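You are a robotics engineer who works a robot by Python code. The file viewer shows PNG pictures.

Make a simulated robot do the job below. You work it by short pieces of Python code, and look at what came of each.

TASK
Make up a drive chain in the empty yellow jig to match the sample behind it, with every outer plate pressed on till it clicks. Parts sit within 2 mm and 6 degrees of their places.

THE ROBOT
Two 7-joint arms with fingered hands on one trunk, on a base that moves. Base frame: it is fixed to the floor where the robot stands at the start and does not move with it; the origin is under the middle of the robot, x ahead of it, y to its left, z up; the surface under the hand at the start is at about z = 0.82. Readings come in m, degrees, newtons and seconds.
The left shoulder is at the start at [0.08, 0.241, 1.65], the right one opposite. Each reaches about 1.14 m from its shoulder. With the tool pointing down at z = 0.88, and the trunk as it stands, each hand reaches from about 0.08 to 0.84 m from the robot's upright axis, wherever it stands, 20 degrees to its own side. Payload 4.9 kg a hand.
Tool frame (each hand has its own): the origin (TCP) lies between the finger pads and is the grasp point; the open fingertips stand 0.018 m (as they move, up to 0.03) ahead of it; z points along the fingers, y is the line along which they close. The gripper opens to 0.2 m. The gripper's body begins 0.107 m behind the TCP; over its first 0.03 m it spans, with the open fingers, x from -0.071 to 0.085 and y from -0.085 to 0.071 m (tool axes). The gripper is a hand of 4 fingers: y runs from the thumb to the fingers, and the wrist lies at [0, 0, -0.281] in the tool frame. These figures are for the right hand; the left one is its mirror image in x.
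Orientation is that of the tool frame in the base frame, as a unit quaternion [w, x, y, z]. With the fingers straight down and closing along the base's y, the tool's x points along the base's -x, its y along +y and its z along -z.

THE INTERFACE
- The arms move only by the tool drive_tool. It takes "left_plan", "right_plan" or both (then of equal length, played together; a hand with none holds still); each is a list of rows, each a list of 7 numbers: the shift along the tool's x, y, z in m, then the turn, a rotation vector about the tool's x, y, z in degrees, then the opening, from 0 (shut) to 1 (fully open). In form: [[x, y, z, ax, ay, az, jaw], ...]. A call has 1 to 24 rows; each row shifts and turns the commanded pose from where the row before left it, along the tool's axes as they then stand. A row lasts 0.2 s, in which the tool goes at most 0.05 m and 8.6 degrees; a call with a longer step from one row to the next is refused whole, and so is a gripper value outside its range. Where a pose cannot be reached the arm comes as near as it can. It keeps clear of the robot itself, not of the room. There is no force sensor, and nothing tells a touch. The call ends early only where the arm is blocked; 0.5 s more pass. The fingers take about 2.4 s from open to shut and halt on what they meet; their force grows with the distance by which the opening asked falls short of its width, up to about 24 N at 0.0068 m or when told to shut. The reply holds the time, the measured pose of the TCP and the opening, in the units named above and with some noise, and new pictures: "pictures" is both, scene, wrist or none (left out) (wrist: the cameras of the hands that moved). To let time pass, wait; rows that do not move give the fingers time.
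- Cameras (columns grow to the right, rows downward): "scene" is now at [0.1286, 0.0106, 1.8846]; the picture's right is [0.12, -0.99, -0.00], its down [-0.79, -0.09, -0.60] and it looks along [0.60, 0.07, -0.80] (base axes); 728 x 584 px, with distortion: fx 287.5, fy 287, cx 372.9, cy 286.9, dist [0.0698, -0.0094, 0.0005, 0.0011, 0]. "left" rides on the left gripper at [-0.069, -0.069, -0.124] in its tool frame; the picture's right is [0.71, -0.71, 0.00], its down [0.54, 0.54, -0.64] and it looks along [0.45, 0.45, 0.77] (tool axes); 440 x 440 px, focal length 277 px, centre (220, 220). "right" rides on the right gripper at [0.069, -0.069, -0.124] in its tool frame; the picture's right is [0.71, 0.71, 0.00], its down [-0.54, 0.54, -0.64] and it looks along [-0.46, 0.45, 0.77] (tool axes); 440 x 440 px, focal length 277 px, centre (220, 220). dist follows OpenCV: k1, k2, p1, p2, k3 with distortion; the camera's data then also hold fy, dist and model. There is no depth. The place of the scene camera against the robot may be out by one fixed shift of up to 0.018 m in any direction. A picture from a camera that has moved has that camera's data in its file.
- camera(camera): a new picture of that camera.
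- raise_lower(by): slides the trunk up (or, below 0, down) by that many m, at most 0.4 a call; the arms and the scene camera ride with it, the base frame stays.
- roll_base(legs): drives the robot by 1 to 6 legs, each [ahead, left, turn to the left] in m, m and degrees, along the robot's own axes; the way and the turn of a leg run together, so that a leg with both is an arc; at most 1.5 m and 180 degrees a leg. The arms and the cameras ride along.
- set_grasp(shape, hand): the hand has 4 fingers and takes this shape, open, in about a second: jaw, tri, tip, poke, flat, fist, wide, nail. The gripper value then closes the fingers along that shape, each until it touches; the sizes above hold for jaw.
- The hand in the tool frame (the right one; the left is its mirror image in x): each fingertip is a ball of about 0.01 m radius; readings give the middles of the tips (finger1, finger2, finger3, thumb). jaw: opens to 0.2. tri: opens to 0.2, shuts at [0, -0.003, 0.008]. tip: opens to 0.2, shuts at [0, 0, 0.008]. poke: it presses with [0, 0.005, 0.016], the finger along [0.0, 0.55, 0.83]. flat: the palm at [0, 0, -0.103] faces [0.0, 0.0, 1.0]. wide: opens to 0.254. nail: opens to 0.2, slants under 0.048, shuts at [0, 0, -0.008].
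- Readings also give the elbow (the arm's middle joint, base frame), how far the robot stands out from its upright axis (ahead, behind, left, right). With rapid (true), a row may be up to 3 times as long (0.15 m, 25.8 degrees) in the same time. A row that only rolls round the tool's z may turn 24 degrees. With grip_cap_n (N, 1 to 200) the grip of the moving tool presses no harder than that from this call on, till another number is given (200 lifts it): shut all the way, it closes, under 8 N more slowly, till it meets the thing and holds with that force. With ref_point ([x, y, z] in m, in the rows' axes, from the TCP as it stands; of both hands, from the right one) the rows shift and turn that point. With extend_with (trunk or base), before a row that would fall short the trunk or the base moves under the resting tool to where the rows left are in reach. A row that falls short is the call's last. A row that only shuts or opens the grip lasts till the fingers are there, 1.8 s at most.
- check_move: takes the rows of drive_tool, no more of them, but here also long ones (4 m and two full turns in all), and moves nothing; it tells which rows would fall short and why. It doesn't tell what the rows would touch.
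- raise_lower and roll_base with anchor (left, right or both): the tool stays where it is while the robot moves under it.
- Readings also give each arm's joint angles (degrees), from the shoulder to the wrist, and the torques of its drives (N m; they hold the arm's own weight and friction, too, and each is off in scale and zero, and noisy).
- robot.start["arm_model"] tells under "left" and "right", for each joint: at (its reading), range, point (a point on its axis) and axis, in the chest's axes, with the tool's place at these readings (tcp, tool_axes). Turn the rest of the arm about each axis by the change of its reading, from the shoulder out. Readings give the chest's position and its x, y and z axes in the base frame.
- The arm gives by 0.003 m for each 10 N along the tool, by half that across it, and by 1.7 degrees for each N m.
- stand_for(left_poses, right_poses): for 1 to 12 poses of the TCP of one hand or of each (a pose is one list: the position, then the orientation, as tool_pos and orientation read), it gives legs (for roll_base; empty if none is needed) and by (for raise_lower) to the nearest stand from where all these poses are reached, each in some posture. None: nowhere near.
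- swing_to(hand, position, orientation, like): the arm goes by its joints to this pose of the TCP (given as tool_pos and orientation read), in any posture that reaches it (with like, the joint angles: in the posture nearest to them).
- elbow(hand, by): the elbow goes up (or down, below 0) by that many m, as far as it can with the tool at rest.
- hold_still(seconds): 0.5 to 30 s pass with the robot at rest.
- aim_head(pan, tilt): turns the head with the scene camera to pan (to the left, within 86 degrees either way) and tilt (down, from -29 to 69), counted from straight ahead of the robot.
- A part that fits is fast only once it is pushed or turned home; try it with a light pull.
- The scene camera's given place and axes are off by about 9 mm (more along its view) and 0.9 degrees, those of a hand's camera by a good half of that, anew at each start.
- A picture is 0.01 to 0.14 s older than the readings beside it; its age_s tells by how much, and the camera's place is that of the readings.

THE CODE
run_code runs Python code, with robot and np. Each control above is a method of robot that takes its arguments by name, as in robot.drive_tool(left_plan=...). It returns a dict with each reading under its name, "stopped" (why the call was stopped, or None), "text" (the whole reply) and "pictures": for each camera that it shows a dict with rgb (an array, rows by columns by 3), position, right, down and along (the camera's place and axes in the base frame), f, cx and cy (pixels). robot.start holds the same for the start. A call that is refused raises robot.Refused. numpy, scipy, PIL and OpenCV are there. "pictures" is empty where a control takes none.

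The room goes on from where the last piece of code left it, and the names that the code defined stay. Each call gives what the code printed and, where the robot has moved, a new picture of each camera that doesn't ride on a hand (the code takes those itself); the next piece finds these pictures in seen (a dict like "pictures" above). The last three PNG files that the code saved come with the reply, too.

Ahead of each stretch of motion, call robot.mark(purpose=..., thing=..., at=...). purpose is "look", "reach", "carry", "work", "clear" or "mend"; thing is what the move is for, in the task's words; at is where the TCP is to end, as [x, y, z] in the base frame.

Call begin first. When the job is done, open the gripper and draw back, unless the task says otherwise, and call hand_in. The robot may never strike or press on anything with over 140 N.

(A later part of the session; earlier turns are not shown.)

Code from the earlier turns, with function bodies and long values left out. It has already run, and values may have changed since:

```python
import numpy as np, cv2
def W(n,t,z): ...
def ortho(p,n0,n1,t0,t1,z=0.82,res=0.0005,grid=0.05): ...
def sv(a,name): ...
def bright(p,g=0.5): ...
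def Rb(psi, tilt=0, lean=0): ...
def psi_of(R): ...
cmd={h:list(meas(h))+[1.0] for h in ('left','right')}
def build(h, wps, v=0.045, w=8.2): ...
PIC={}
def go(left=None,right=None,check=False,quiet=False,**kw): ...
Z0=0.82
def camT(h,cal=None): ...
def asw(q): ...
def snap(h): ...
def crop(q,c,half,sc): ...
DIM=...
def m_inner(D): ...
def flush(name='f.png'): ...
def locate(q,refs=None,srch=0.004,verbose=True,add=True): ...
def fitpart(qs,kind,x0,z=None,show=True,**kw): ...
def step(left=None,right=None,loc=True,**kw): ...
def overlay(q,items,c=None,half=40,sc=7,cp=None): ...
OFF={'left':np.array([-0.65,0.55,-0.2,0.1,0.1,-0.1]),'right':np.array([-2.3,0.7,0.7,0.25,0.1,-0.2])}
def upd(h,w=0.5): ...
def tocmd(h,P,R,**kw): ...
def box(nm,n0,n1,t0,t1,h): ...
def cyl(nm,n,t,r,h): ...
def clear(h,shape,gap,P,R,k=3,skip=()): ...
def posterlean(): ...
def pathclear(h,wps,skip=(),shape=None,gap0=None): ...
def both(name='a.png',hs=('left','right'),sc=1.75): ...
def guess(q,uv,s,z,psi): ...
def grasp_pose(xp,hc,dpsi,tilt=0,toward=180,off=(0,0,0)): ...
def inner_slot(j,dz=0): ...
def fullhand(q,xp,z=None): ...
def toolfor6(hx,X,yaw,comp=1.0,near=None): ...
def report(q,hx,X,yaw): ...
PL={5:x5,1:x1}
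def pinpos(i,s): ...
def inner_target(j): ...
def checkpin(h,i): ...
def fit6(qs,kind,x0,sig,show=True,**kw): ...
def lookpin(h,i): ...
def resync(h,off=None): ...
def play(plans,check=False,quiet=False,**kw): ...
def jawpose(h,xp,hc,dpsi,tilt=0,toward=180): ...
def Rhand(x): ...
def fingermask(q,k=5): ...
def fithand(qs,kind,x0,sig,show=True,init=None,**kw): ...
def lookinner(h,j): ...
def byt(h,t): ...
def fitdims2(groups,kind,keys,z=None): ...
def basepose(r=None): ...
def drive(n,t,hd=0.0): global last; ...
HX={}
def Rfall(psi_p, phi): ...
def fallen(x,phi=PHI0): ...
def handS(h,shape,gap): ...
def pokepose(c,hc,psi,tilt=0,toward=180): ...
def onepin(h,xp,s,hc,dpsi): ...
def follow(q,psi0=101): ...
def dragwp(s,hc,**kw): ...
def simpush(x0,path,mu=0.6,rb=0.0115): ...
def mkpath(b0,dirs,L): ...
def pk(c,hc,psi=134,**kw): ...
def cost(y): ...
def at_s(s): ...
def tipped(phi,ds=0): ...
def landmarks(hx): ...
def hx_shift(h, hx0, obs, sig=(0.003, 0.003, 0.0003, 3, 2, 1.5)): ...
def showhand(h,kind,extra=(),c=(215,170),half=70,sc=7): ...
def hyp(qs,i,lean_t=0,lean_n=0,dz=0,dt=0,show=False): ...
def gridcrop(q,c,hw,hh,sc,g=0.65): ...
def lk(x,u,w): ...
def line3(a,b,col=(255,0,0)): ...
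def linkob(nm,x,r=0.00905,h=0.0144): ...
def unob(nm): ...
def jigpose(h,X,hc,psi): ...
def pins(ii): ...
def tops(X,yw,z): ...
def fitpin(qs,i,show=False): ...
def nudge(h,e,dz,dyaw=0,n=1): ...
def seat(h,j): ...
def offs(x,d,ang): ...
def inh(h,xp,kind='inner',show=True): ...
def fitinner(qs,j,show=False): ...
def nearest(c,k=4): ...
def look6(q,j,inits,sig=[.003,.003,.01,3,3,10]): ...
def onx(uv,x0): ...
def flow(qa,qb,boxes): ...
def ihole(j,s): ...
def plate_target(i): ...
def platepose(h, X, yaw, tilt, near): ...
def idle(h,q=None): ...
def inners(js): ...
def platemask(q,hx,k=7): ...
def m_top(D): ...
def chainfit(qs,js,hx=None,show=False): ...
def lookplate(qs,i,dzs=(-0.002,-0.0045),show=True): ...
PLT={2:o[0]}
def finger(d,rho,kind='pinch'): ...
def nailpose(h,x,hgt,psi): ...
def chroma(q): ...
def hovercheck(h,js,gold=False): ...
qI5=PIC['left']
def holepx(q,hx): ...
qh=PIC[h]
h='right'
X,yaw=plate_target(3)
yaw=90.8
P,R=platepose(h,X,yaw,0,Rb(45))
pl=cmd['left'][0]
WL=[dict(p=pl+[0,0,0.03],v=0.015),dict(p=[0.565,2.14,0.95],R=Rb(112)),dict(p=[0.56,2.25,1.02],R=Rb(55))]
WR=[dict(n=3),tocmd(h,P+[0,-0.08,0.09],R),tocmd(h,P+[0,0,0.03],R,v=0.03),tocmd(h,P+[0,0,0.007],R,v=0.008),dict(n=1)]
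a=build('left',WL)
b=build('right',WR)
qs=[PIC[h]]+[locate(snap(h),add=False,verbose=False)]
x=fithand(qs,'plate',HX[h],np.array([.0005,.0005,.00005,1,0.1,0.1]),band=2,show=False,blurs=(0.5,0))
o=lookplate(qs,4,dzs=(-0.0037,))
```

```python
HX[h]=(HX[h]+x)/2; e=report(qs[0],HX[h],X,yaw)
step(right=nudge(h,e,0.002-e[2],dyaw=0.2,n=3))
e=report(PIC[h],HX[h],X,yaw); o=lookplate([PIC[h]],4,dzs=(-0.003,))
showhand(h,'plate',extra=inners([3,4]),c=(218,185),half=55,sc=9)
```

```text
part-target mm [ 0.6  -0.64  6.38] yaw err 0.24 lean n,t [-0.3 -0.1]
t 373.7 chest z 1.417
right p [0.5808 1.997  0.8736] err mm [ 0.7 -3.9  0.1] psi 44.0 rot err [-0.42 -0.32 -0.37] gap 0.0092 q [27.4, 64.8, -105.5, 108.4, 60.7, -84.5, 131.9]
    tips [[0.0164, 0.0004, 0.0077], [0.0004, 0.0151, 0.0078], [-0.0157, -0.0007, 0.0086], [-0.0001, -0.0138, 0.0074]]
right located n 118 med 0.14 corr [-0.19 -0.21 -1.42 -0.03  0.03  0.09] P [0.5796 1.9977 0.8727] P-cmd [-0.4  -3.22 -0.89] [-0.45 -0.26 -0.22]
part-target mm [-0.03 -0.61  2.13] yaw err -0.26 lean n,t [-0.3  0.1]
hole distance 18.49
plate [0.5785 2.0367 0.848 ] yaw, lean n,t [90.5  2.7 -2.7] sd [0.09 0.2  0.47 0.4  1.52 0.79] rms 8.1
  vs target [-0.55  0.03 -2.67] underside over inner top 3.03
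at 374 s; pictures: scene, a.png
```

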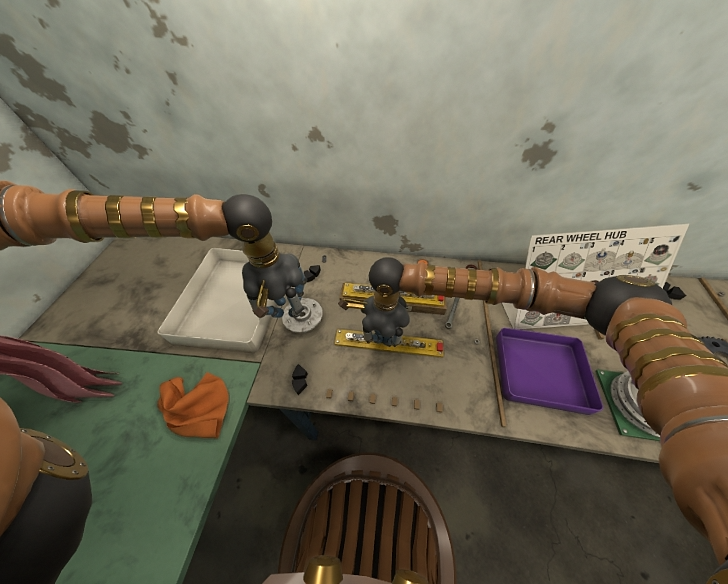

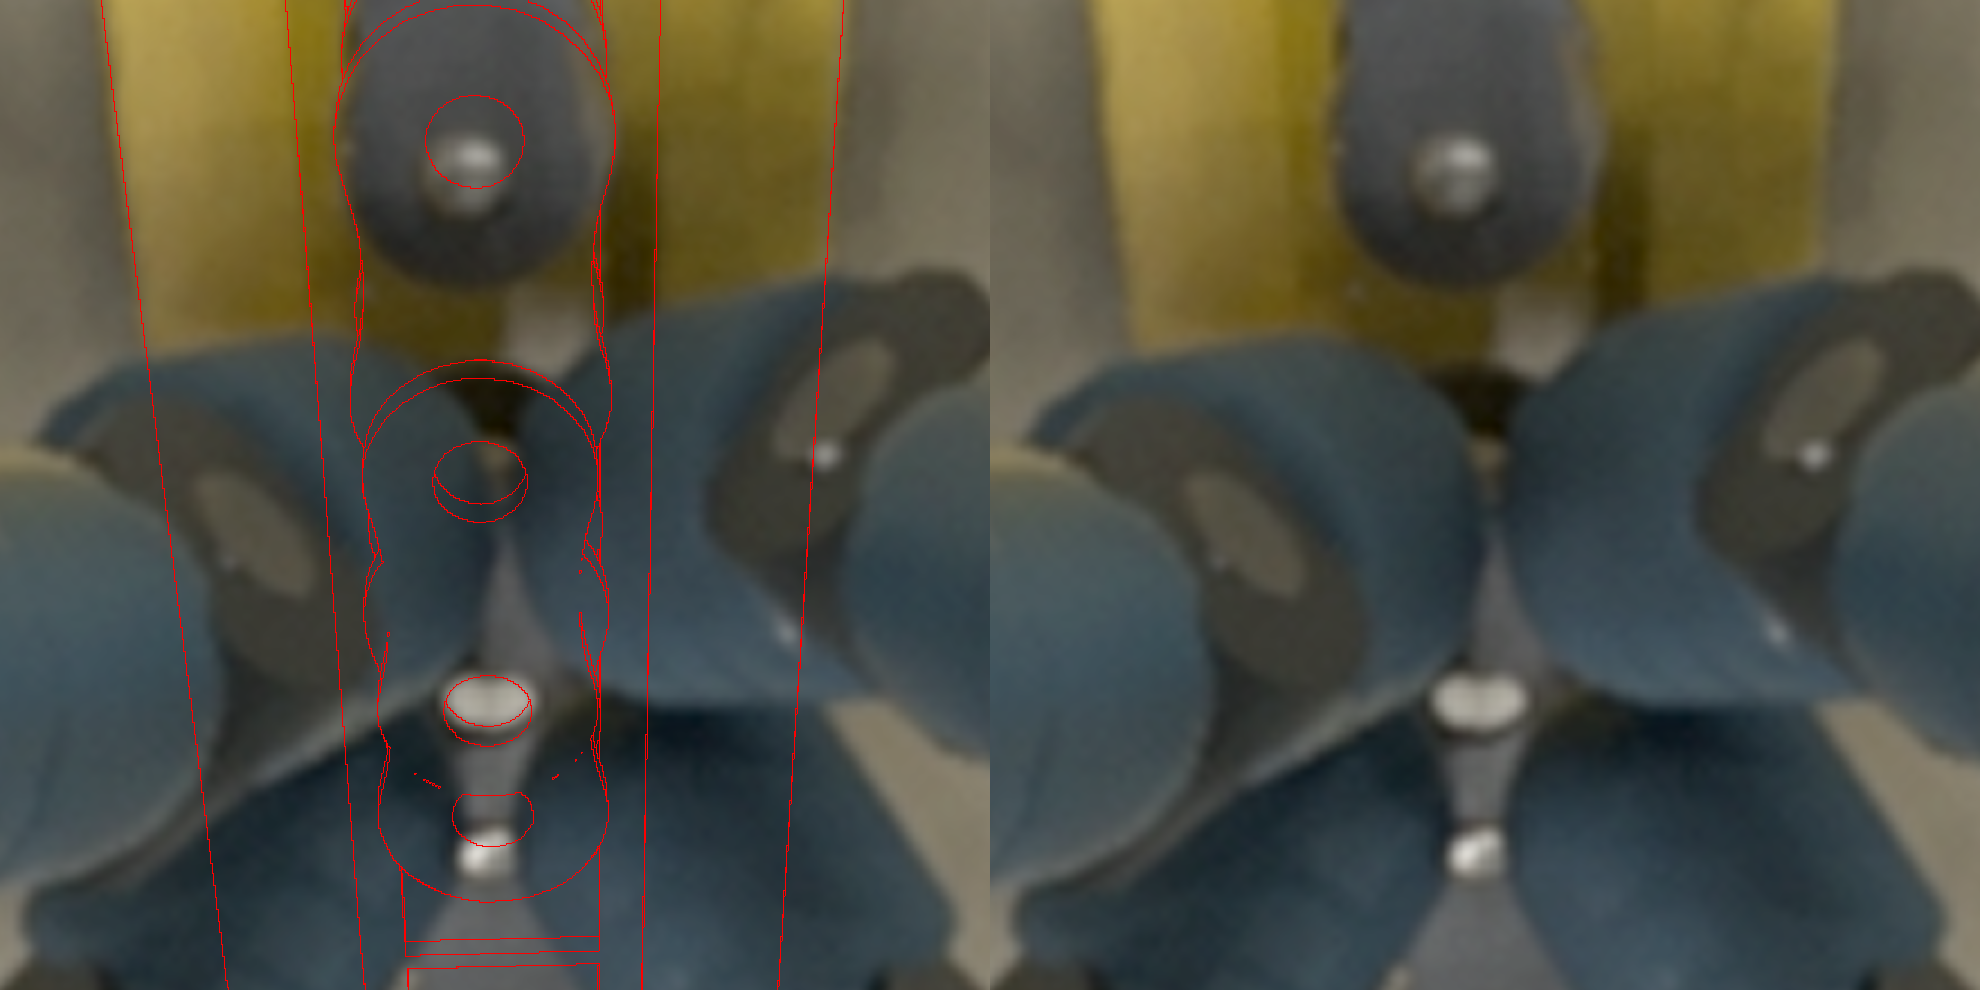

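```python
qh=PIC[h]
step(right=[dict(p=cmd[h][0]+[-0.0002,0.0004,-0.0008],n=1),dict(p=cmd[h][0]+[-0.0002,0.0004,-0.0046],n=3),dict(n=1)])
e=report(PIC[h],HX[h],X,yaw)
sv(np.hstack([crop(bright(x_,0.55),(218,195),40,11)[0] for x_ in (qh,PIC[h])]),'a.png')
```

```text
t 375.1 chest z 1.417
right p [0.5794 1.9974 0.8701] err mm [-0.4 -3.8  1.2] psi 44.0 rot err [-0.33 -0.25 -0.37] gap 0.0092 q [27.4, 64.4, -105.7, 108.1, 60.3, -84.2, 131.7]
    tips [[0.0164, 0.0004, 0.0077], [0.0004, 0.0151, 0.0078], [-0.0157, -0.0007, 0.0086], [-0.0001, -0.0138, 0.0074]]
right located n 203 med 0.20 corr [-0.16 -0.39 -1.32 -0.02  0.05  0.05] P [0.5795 1.9977 0.8682] P-cmd [-0.35 -3.55 -0.71] [-0.36 -0.17 -0.22]
part-target mm [-0.21 -0.51 -2.3 ] yaw err -0.26 lean n,t [-0.2 -0. ]
at 375 s; pictures: scene, a.png
```

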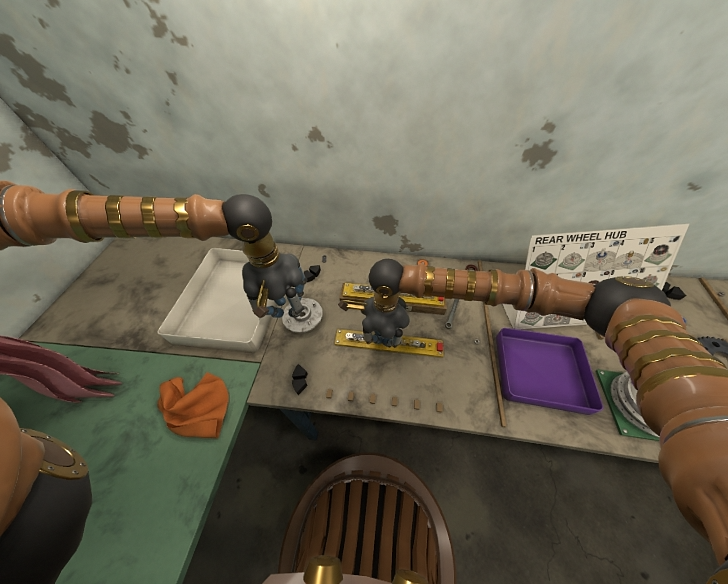

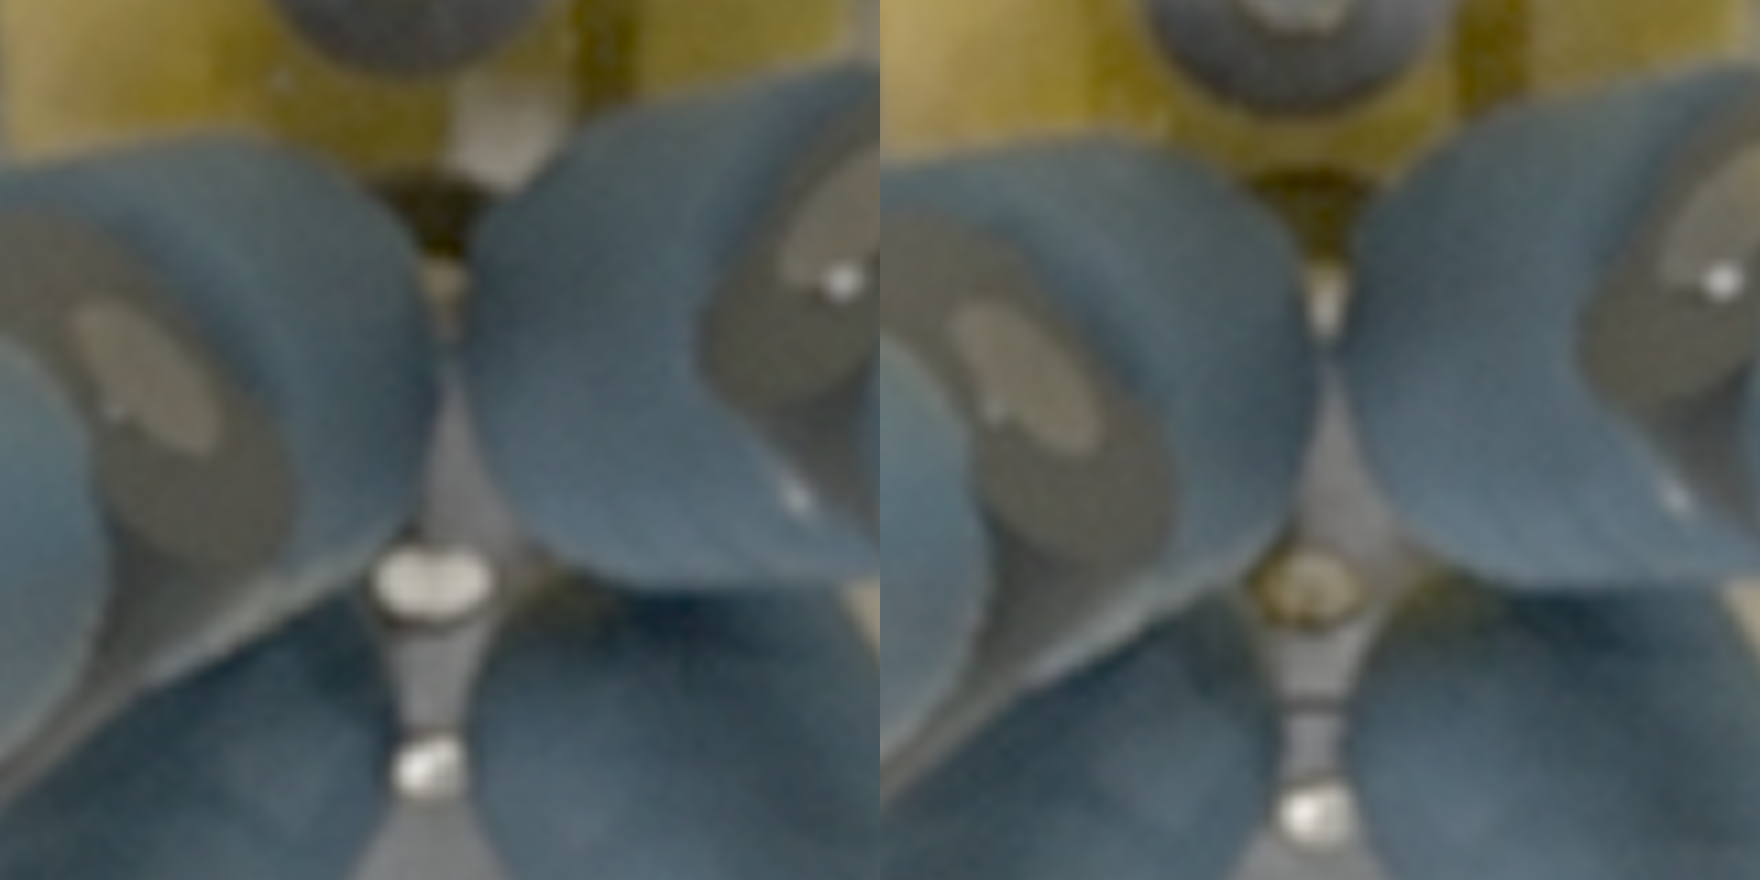

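```python
robot.mark(purpose='clear',thing='outer plate',at=list(W(0.58,1.98,0.92)))
step(right=[dict(g=0.125,n=1),dict(n=1)])
o=lookplate([PIC[h]],3,dzs=(-0.004,)); PLT[3]=o[0]
sv(crop(bright(PIC[h],0.6),(218,185),55,9)[0],'a.png')
xI5=fitpart([qI5],'inner',[0.468,0.984,20],show=False)
sv(ortho(asw(bright(qI5,0.75)),0.37,0.64,0.88,1.14,z=Z0+0.005,res=0.0003,grid=0.025),'b.png')
```

```text
t 376.2 chest z 1.417
right p [0.5794 1.9974 0.8702] err mm [-0.4 -3.8  1.3] psi 44.0 rot err [-0.42 -0.32 -0.37] gap 0.0246 q [27.4, 64.4, -105.7, 108.1, 60.3, -84.2, 131.7]
    tips [[0.0221, -0.001, 0.0076], [-0.0003, 0.0224, 0.0076], [-0.0222, -0.0003, 0.0085], [-0.0001, -0.0221, 0.0078]]
right located n 206 med 0.18 corr [-0.33 -0.35 -1.31 -0.04  0.01  0.06] P [0.5794 1.9977 0.8684] P-cmd [-0.47 -3.56 -0.56] [-0.43 -0.25 -0.22]
hole distance 18.48
plate [0.5789 1.9992 0.8465] yaw, lean n,t [91.8  0.5 -0.1] sd [0.15 0.29 0.42 0.71 1.77 0.89] rms 11.6
  vs target [-0.39  0.06 -4.2 ] underside over inner top 1.50
Traceback (most recent call last):
  File "code238", line 5, in <module>
    xI5=fitpart([qI5],'inner',[0.468,0.984,20],show=False)
  File "code22", line 29, in fitpart
    x,sd,rms=fit(qs,lambda x,i:[(sh,np.array([x[0],x[1],z]),Rz(x[2]))],x0,[2e-4,2e-4,1],show=show,**kw)
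             ~~~^^^^^^^^^^^^^^^^^^^^^^^^^^^^^^^^^^^^^^^^^^^^^^^^^^^^^^^^^^^^^^^^^^^^^^^^^^^^^^^^^^^^^^^
  File "code21", line 66, in fit
    sig=np.hypot(SIG[q['h']],bl); lab=raster(cp,items,roi); nl=lab.max()+1
                                      ~~~~~~^^^^^^^^^^^^^^
  File "code33", line 16, in raster
    for qd in np.stack([A,np.roll(A,-1,0),np.roll(B_,-1,0),B_],1): cv2.fillConvexPoly(lab,qd,l,8,4)
                                                                   ~~~~~~~~~~~~~~~~~~^^^^^^^^^^^^^^
cv2.error: OpenCV(4.12.0) :-1: error: (-5:Bad argument) in function 'fillConvexPoly'
> Overload resolution failed:
>  - Layout of the output array img is incompatible with cv::Mat
>  - Expected Ptr<cv::UMat> for argument 'img'
at 376 s; pictures: scene, a.png
```

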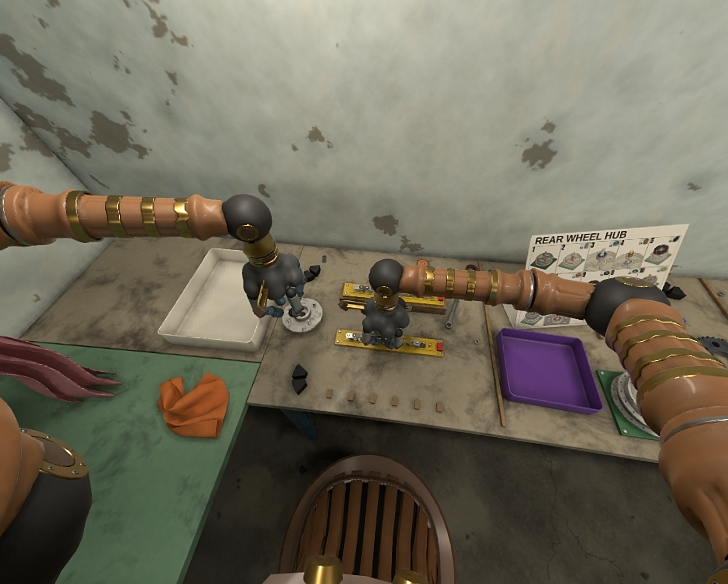

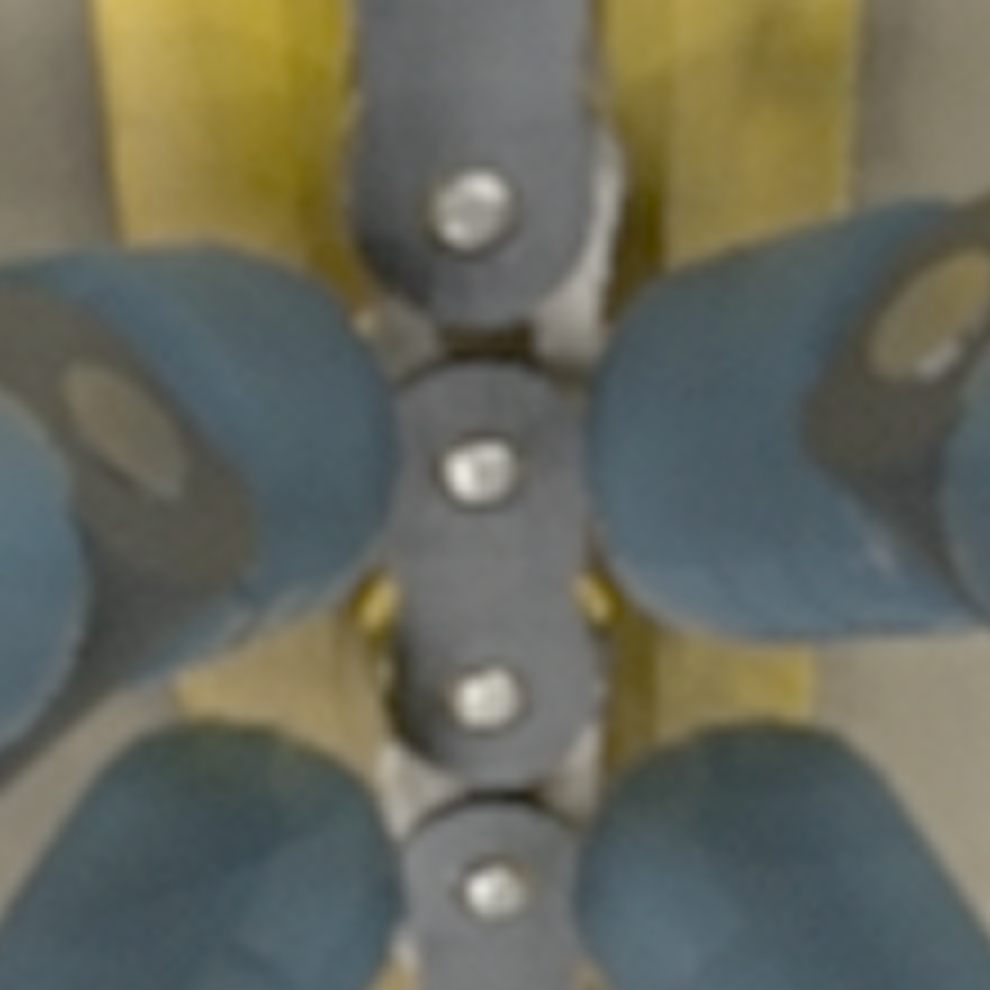

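```python
xI5=np.array([0.468,0.984,20.])
robot.mark(purpose='reach',thing='inner link',at=list(W(0.468,0.984,Z0+0.03)))
pr=cmd['right'][0]; bt=1.20
WR=[dict(p=pr+[0,0,0.03],v=0.015,g=0.125),dict(p=[0.54,1.90,0.96],R=Rb(85)),dict(p=[0.47,0.984+1.977-bt,1.02],R=Rb(155))]
pathclear('right',WR[1:])
go(right=WR)
drive(0.055,bt)
locate(snap('right'),srch=0.008)
q=PIC['right']; xI5=fitpart([q],'inner',xI5,show=True); flush()
sv(ortho(asw(bright(q,0.75)),0.37,0.61,0.88,1.12,z=Z0+0.011,res=0.00025,grid=0.025),'b.png')
```

```text
right path clearance (15.0, 'chain', 'row', 0, 'of', 14) low 49.0
t 380.0 chest z 1.4179
right p [0.4691 1.7564 1.0213] err mm [-0.9 -4.6  1.3] psi 154.7 rot err [-0.18 -0.37 -0.28] gap 0.0246 q [59.3, 95.7, -113.8, 143.9, 73.1, -71.6, 21.7]
    tips [[0.0221, -0.001, 0.0076], [-0.0006, 0.0228, 0.0082], [-0.0225, 0.0001, 0.0081], [-0.0001, -0.0221, 0.0078]]
base [0.0551 1.2036 0.    ] 0.1 None t 384.2
right located n 164 med 0.16 corr [ 0.15 -1.17 -1.22 -0.03 -0.01  0.05] P [0.4695 0.9795 1.0213] P-cmd [-1.07 -4.39  1.34] [-0.15 -0.25 -0.22]
inner [ 0.4715  0.9841 19.9085] sd [0.06 0.06 0.31] rms 5.6
at 384 s; pictures: scene, f.png, b.png
```

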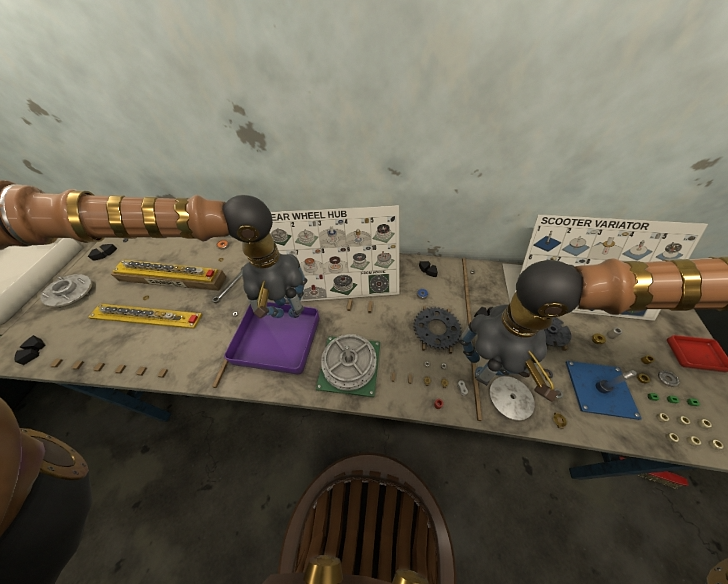

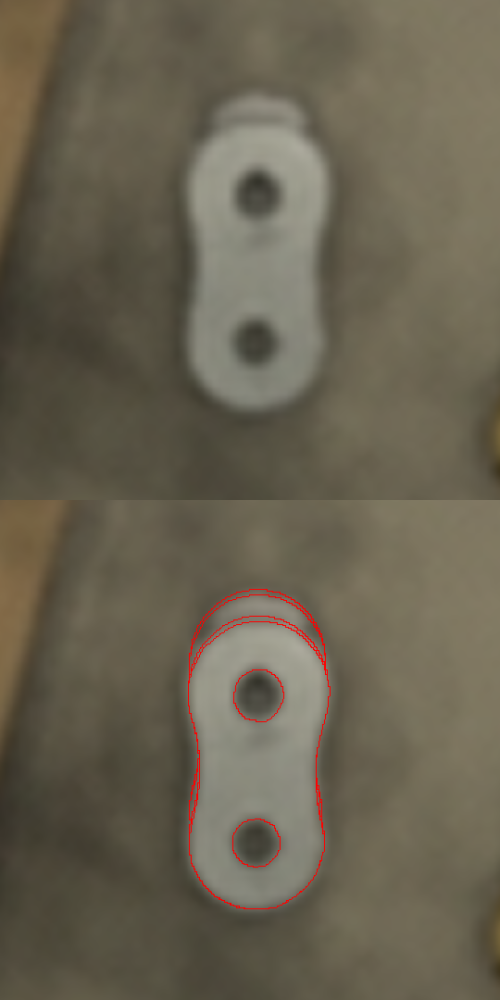

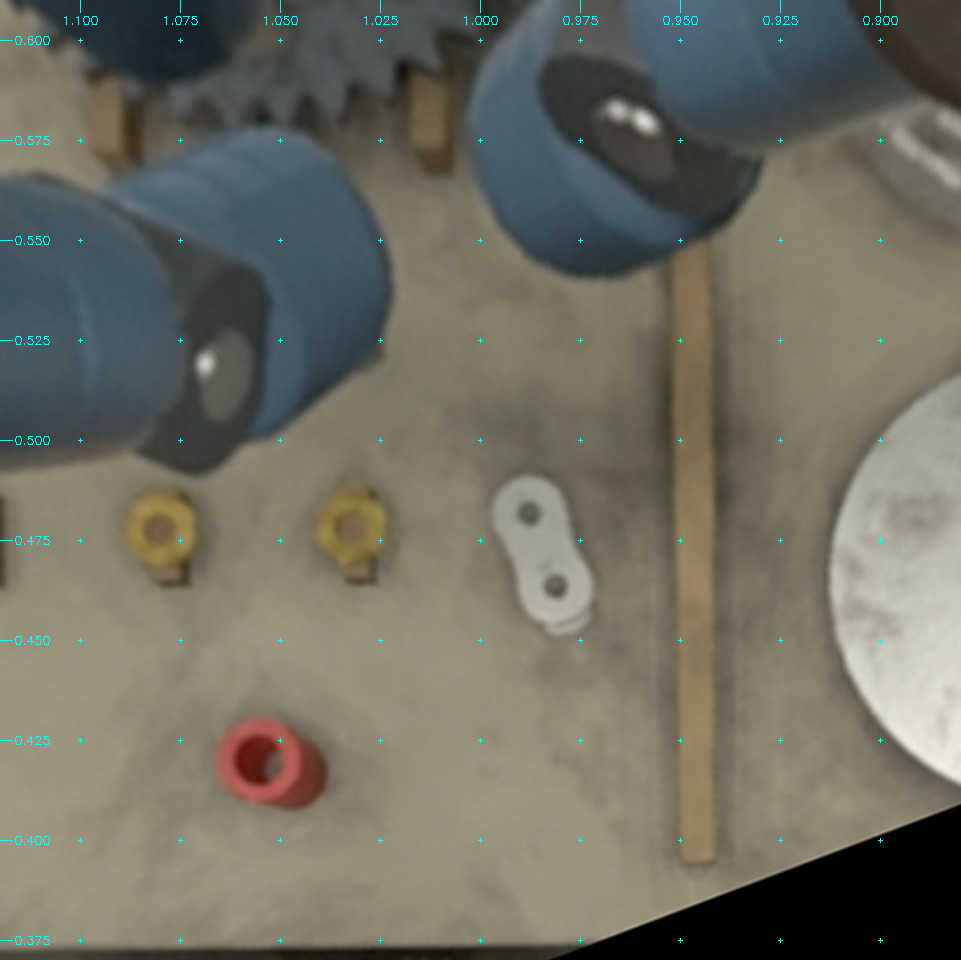

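```python
h='right'; box('div2',0.394,0.965,0.941,0.952,0.012); cyl('gw1.03',0.4775,1.032,0.0095,0.012); cyl('disc',0.466,0.855,0.058,0.024)
upd(h,1.0); OFF[h][2]=0.3
P,R=jawpose(h,xI5+[0,0.001,0],0.0195,135); print(P,psi_of(R),clear(h,'jaw',0.031,P,R))
wp=[tocmd(h,P+[0,0,0.08],R,g=0.155),tocmd(h,P+[0,0,0.018],R,v=0.022),dict(n=1)]
step(right=wp)
b=fitpart([PIC[h]],'inner',xI5,show=False,blurs=(0.8,0))
sv(ortho(asw(bright(PIC[h],0.75)),0.40,0.55,0.91,1.06,z=Z0+0.012,res=0.00018,grid=0.025),'b.png')
```

```text
[0.4712 0.985  0.846 ] 154.90852083042284 [(1.2, 'div2'), (5.4, 'gw1.03'), (30.3, 'disc'), ('low', 8.3)]
t 385.8 chest z 1.4183
right p [0.4732 0.9882 0.8661] err mm [ 0.9 -1.2  2.4] psi 154.9 rot err [-0.37 -0.4  -0.25] gap 0.0304 q [55.5, 81.9, -130.4, 131.7, 54.5, -67.6, 22.1]
    tips [[0.025, 0.0001, 0.0084], [0.0004, 0.0248, 0.009], [-0.0244, -0.0003, 0.0077], [0.0, -0.025, 0.0082]]
right located n 17 med 0.56 corr [-0.06 -2.34 -0.88  0.01 -0.   -0.02] P [0.4722 0.9864 0.8647] P-cmd [-0.02 -3.02  1.  ] [-0.38 -0.36 -0.27]
inner [ 0.4715  0.984  19.8785] sd [0.07 0.06 0.31] rms 5.5
at 386 s; pictures: scene, b.png
```

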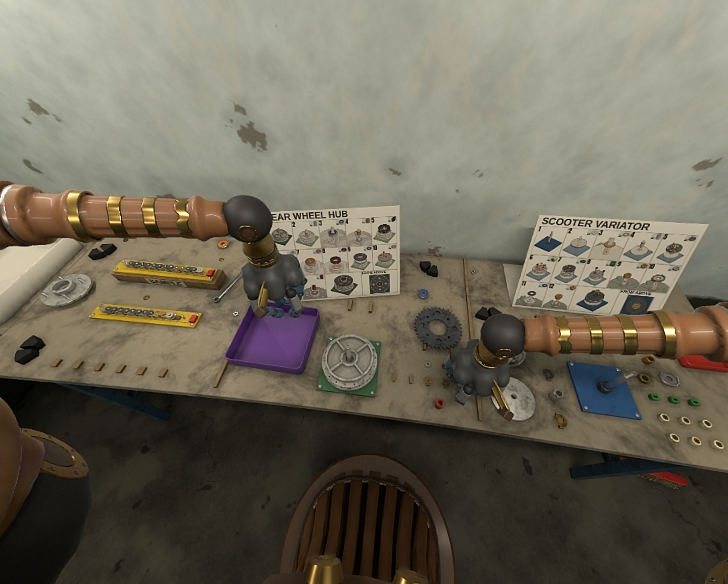

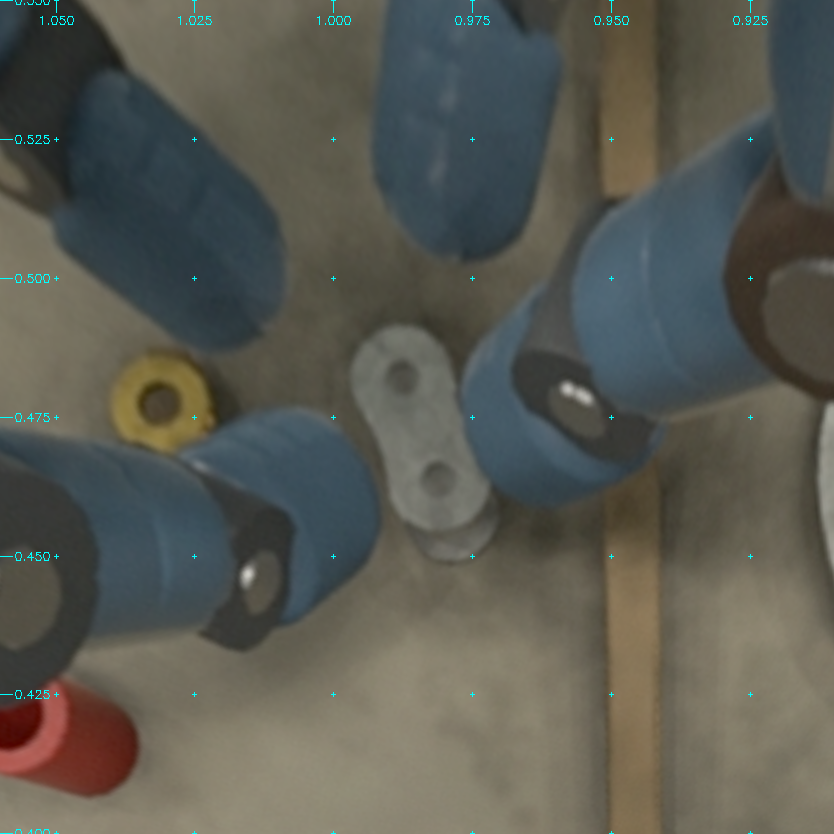

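```python
upd(h,1.0); OFF[h][2]=0.6
step(right=[tocmd(h,P+[0,0,0.009],R,n=2),tocmd(h,P,R,n=2),dict(n=1)])
print((PIC[h]['P']-P)*1e3); b=fitpart([PIC[h]],'inner',xI5,show=False,blurs=(0.8,0))
step(right=[dict(g=0.0),dict(n=1)],grip_cap_n=6)
qb=PIC[h]; xb=fitpart([qb],'inner',xI5,show=False,blurs=(0.8,0)); hx0=fullhand(qb,xb); print(hx0[:3]*1e3,hx0[3:])
robot.mark(purpose='carry',thing='inner link',at=list(W(*(inner_slot(0)+[0,0,0.027]))))
step(right=[dict(p=cmd[h][0]+[0,0,0.016],n=2),dict(n=1)])
HX[h]=fithand([PIC[h],snap(h)],'inner',hx0,np.array([.001,.001,.0004,2,1.5,1.5]),band=2,show=False)
sv(np.hstack([crop(bright(qb,0.6),(218,180),55,8)[0],overlay(bright(PIC[h],0.6),[(m_inner(DIM),HX[h][:3],Rhand(HX[h]))],c=(218,180),half=55,sc=8,cp=camT(h))]),'a.png')
```

```text
t 386.9 chest z 1.4183
right p [0.4732 0.9854 0.8487] err mm [ 2.  -2.7  3.3] psi 154.9 rot err [-0.15 -0.33 -0.3 ] gap 0.0304 q [55.8, 80.4, -131.8, 130.0, 53.0, -66.4, 21.3]
    tips [[0.025, 0.0001, 0.0084], [0.0004, 0.0248, 0.009], [-0.0244, -0.0003, 0.0077], [0.0, -0.025, 0.0082]]
right located n 28 med 0.74 corr [-0.18 -0.48 -2.47  0.02 -0.   -0.05] P [0.4715 0.9857 0.8464] P-cmd [ 0.28 -2.37  1.  ] [-0.16 -0.35 -0.36]
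[0.3072 0.6566 0.4029]
inner [ 0.4714  0.9842 19.9599] sd [0.06 0.04 0.24] rms 6.1
t 388.2 chest z 1.4184
right p [0.4726 0.9871 0.8501] err mm [ 1.4 -0.9  4.7] psi 155.0 rot err [-0.15 -0.33 -0.2 ] gap 0.0187 q [55.8, 80.6, -131.7, 130.1, 53.2, -66.5, 21.3]
    tips [[0.0153, 0.0, 0.0073], [0.0, 0.0162, 0.0073], [-0.0169, -0.0008, 0.0074], [0.0003, -0.0161, 0.006]]
right located n 66 med 0.55 corr [-0.58 -1.16 -1.69  0.04  0.01 -0.03] P [0.4717 0.9859 0.8481] P-cmd [ 0.5  -2.14  2.68] [-0.16 -0.33 -0.3 ]
inner [ 0.4696  0.9858 15.4082] sd [0.27 0.44 2.62] rms 5.1
[ 1.8128 -1.0747 29.583 ] [40.5346  0.2124 -0.0382]
t 389.0 chest z 1.4183
right p [0.472  0.9846 0.8631] err mm [ 0.8 -3.5  1.7] psi 154.9 rot err [-0.15 -0.33 -0.3 ] gap 0.018 q [56.2, 81.7, -130.6, 131.6, 54.4, -67.1, 21.4]
    tips [[0.0153, 0.0, 0.0073], [0.001, 0.0154, 0.0064], [-0.0169, -0.0008, 0.0074], [0.0003, -0.0161, 0.006]]
right located n 112 med 0.53 corr [ 0.36 -0.58 -0.21 -0.04 -0.04  0.01] P [0.4712 0.9847 0.8626] P-cmd [ 0.02 -3.32  1.27] [-0.24 -0.39 -0.34]
in hand [ 5.46 -6.63 30.23] [41.1  2.4  2.8] sd [0.26 0.12 0.43 1.46 0.82 1.02] rms 4.3
at 389 s; pictures: scene, a.png
```

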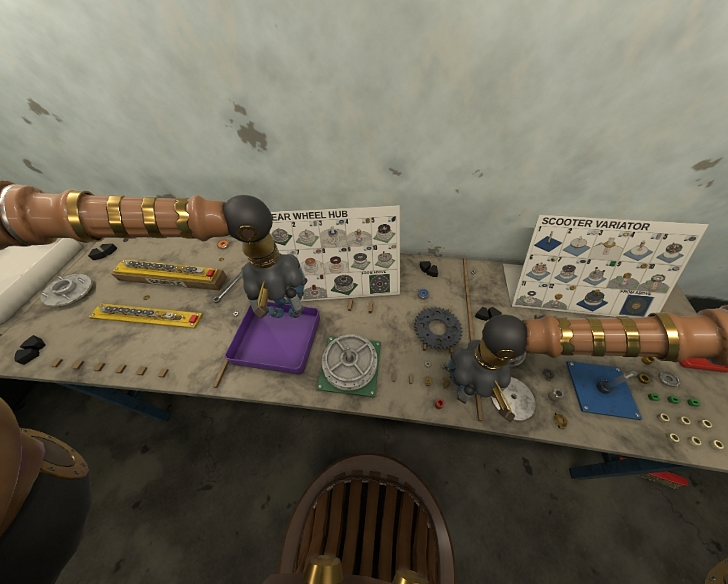

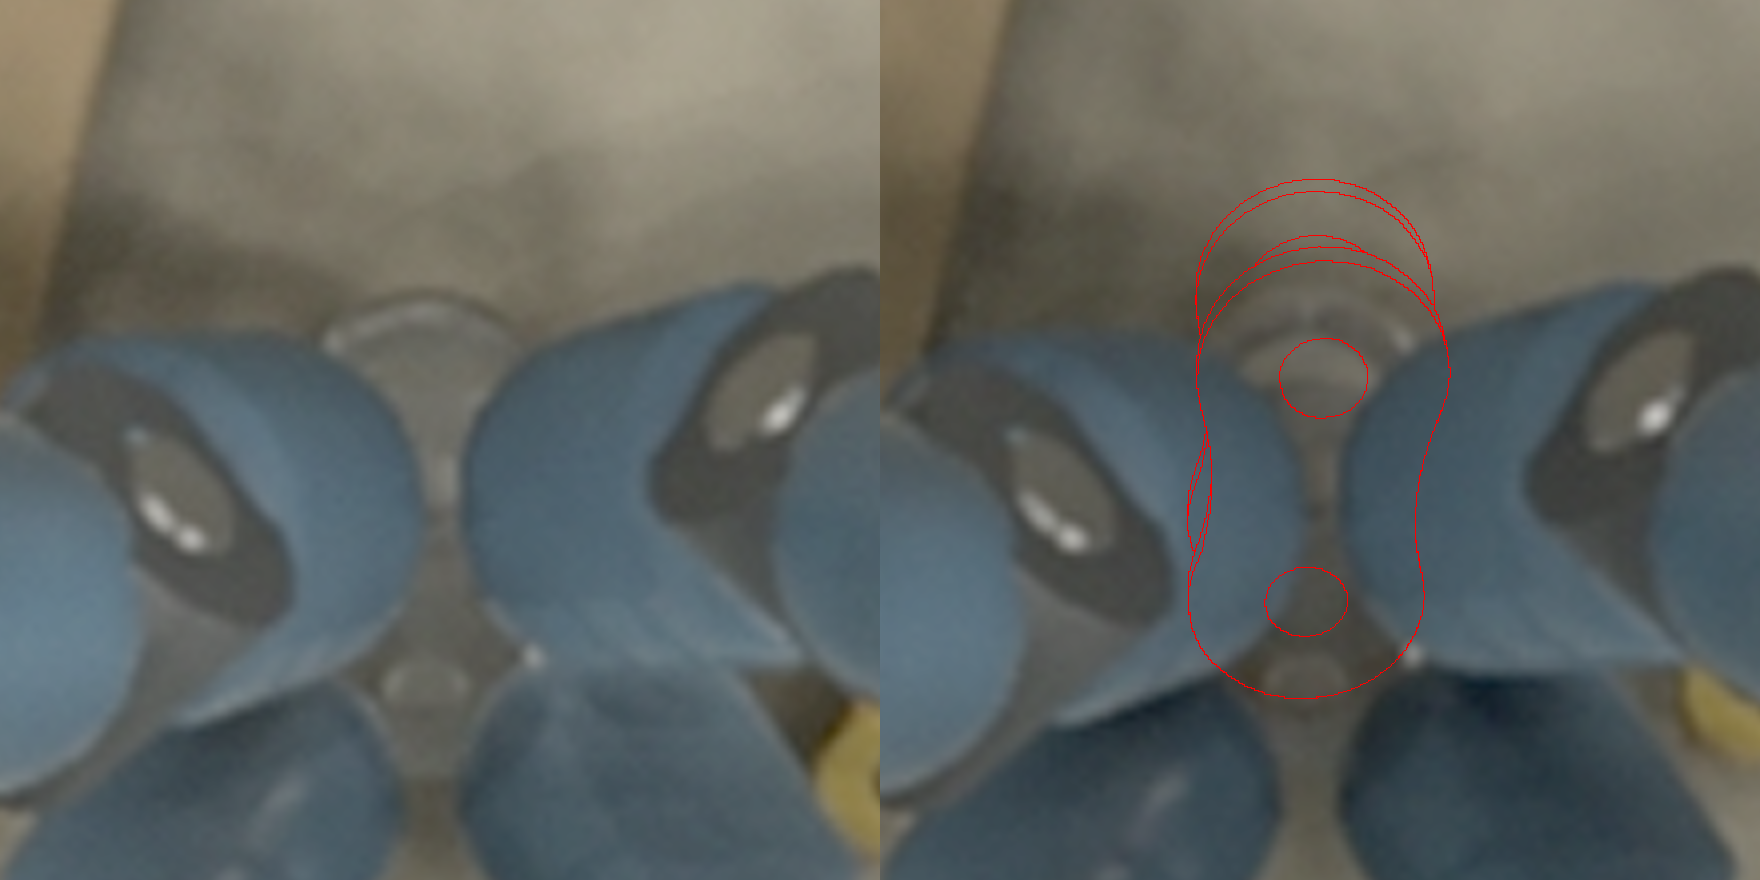

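```python
hx0=fullhand(qb,xI5); print(hx0[:3]*1e3,hx0[3:])
qs=[snap(h) for _ in range(4)]
avg=dict(qs[0]); avg['rgb']=np.mean([q['rgb'] for q in qs],0).astype(np.uint8); avg.pop('fm',None)
def stretch(q,c,half,sc,lo=2,hi=99.5):
    im,f=crop(q,c,half,sc); a,b=np.percentile(im,[lo,hi]); return np.clip((im.astype(float)-a)/(b-a)*255,0,255).astype(np.uint8),f
hx=hx0.copy(); hx[2]+=0.0003; hx[:2]=[-0.0003,0.0003]; hx[4:]=0
x=fithand([avg],'inner',hx,np.array([.0005,.0005,.0003,1,1,1]),band=2,show=False,blurs=(0.3,0))
im,f=stretch(avg,(218,195),45,10)
sv(np.hstack([im,overlay(bright(avg,0.5),[(m_inner(DIM),x[:3],Rhand(x))],c=(218,195),half=45,sc=10,cp=camT(h))]),'a.png')
```

```text
[-0.6815 -1.8247 29.5758] [45.035   0.2087 -0.0547]
in hand [-0.21 -0.55 30.12] [45.  -1.1  0.1] sd [0.25 0.13 0.33 0.89 0.91 0.77] rms 4.0
at 389 s; pictures: a.png
```

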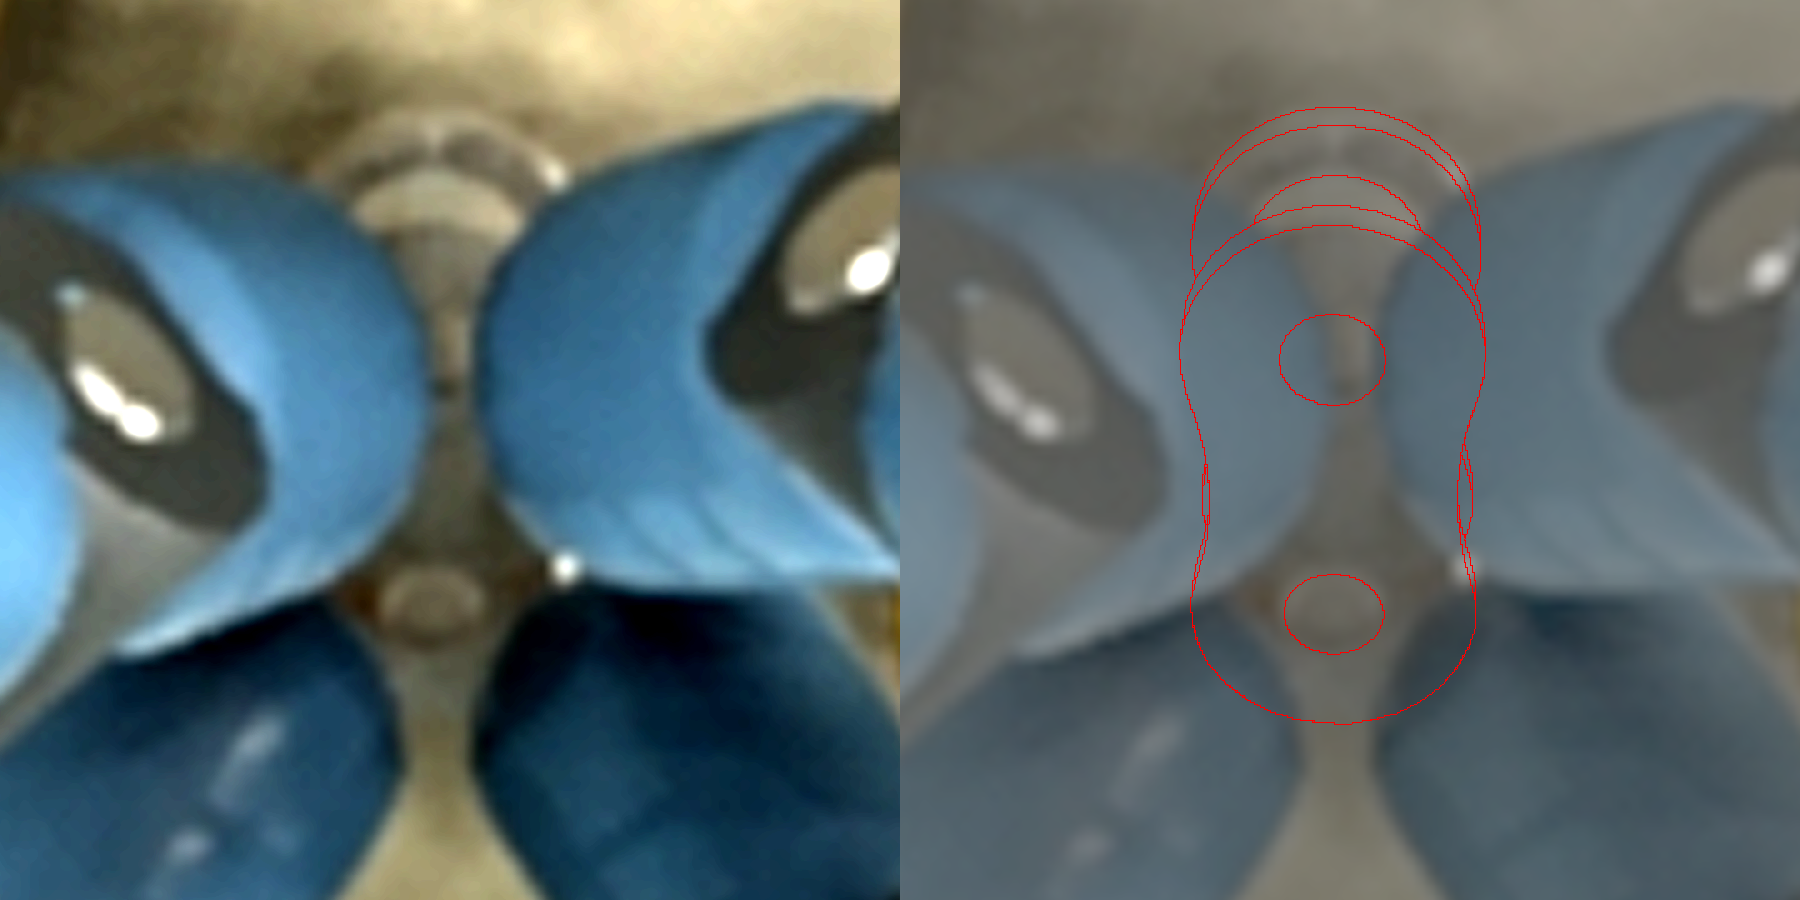

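```python
HX[h]=x; HX[h][4:]=0
pr=cmd[h][0]
WR=[dict(p=pr+[0,0,0.035],v=0.018),dict(p=[0.50,1.0,0.96],R=Rb(125),v=0.03),dict(p=[0.56,1.02,1.03],R=Rb(45.5))]
step(right=WR)
x=fithand([PIC[h],snap(h)],'inner',HX[h],np.array([.0005,.0005,.0003,1,1,1]),band=2,show=False,blurs=(0.3,0))
im1=stretch(PIC[h],(218,195),45,9)[0]
drive(0.055,1.975)
for k in ('left','right'): locate(snap(k),srch=0.008)
x=fithand([PIC[h],snap(h)],'inner',HX[h],np.array([.0005,.0005,.0003,1,1,1]),band=2,show=False,blurs=(0.3,0))
sv(np.hstack([im1,stretch(PIC[h],(218,195),45,9)[0]]),'a.png'); both('b.png',sc=2.1)
```

```text
t 392.7 chest z 1.4213
right p [0.5608 1.0175 1.0321] err mm [ 0.8 -2.5  2.1] psi 45.1 rot err [-0.25 -0.23 -0.37] gap 0.0178 q [55.8, 76.6, -99.0, 130.8, 73.6, -92.2, 121.0]
    tips [[0.0153, 0.0, 0.0073], [0.001, 0.0154, 0.0064], [-0.0169, -0.0008, 0.0074], [0.0003, -0.0161, 0.006]]
right located n 139 med 0.29 corr [ 0.28 -1.25 -2.09  0.12  0.04  0.12] P [0.5602 1.0175 1.0306] P-cmd [ 0.19 -2.54  0.62] [-0.13 -0.17 -0.27]
in hand [-0.33 -0.9  30.44] [43.7 -0.2 -0.5] sd [0.1  0.05 0.28 0.47 0.65 0.32] rms 5.2
base [0.052  1.9779 0.    ] 0.4 None t 397.6
left located n 662 med 0.17 corr [-2.98  0.88  0.45  0.13 -0.11 -0.04] P [0.5537 2.2506 1.0194] P-cmd [-3.62  0.17 -0.61] [ 0.   -0.06  0.38]
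right located n 309 med 0.17 corr [ 0.11  0.56 -0.09 -0.04 -0.    0.07] P [0.5569 1.795  1.0318] P-cmd [ 1.28 -1.03  1.85] [-0.26 -0.24 -0.36]
in hand [-0.04 -1.01 30.04] [43.7 -0.8  0.1] sd [0.1  0.06 0.3  0.48 0.76 0.49] rms 6.6
at 398 s; pictures: scene, a.png, b.png
```

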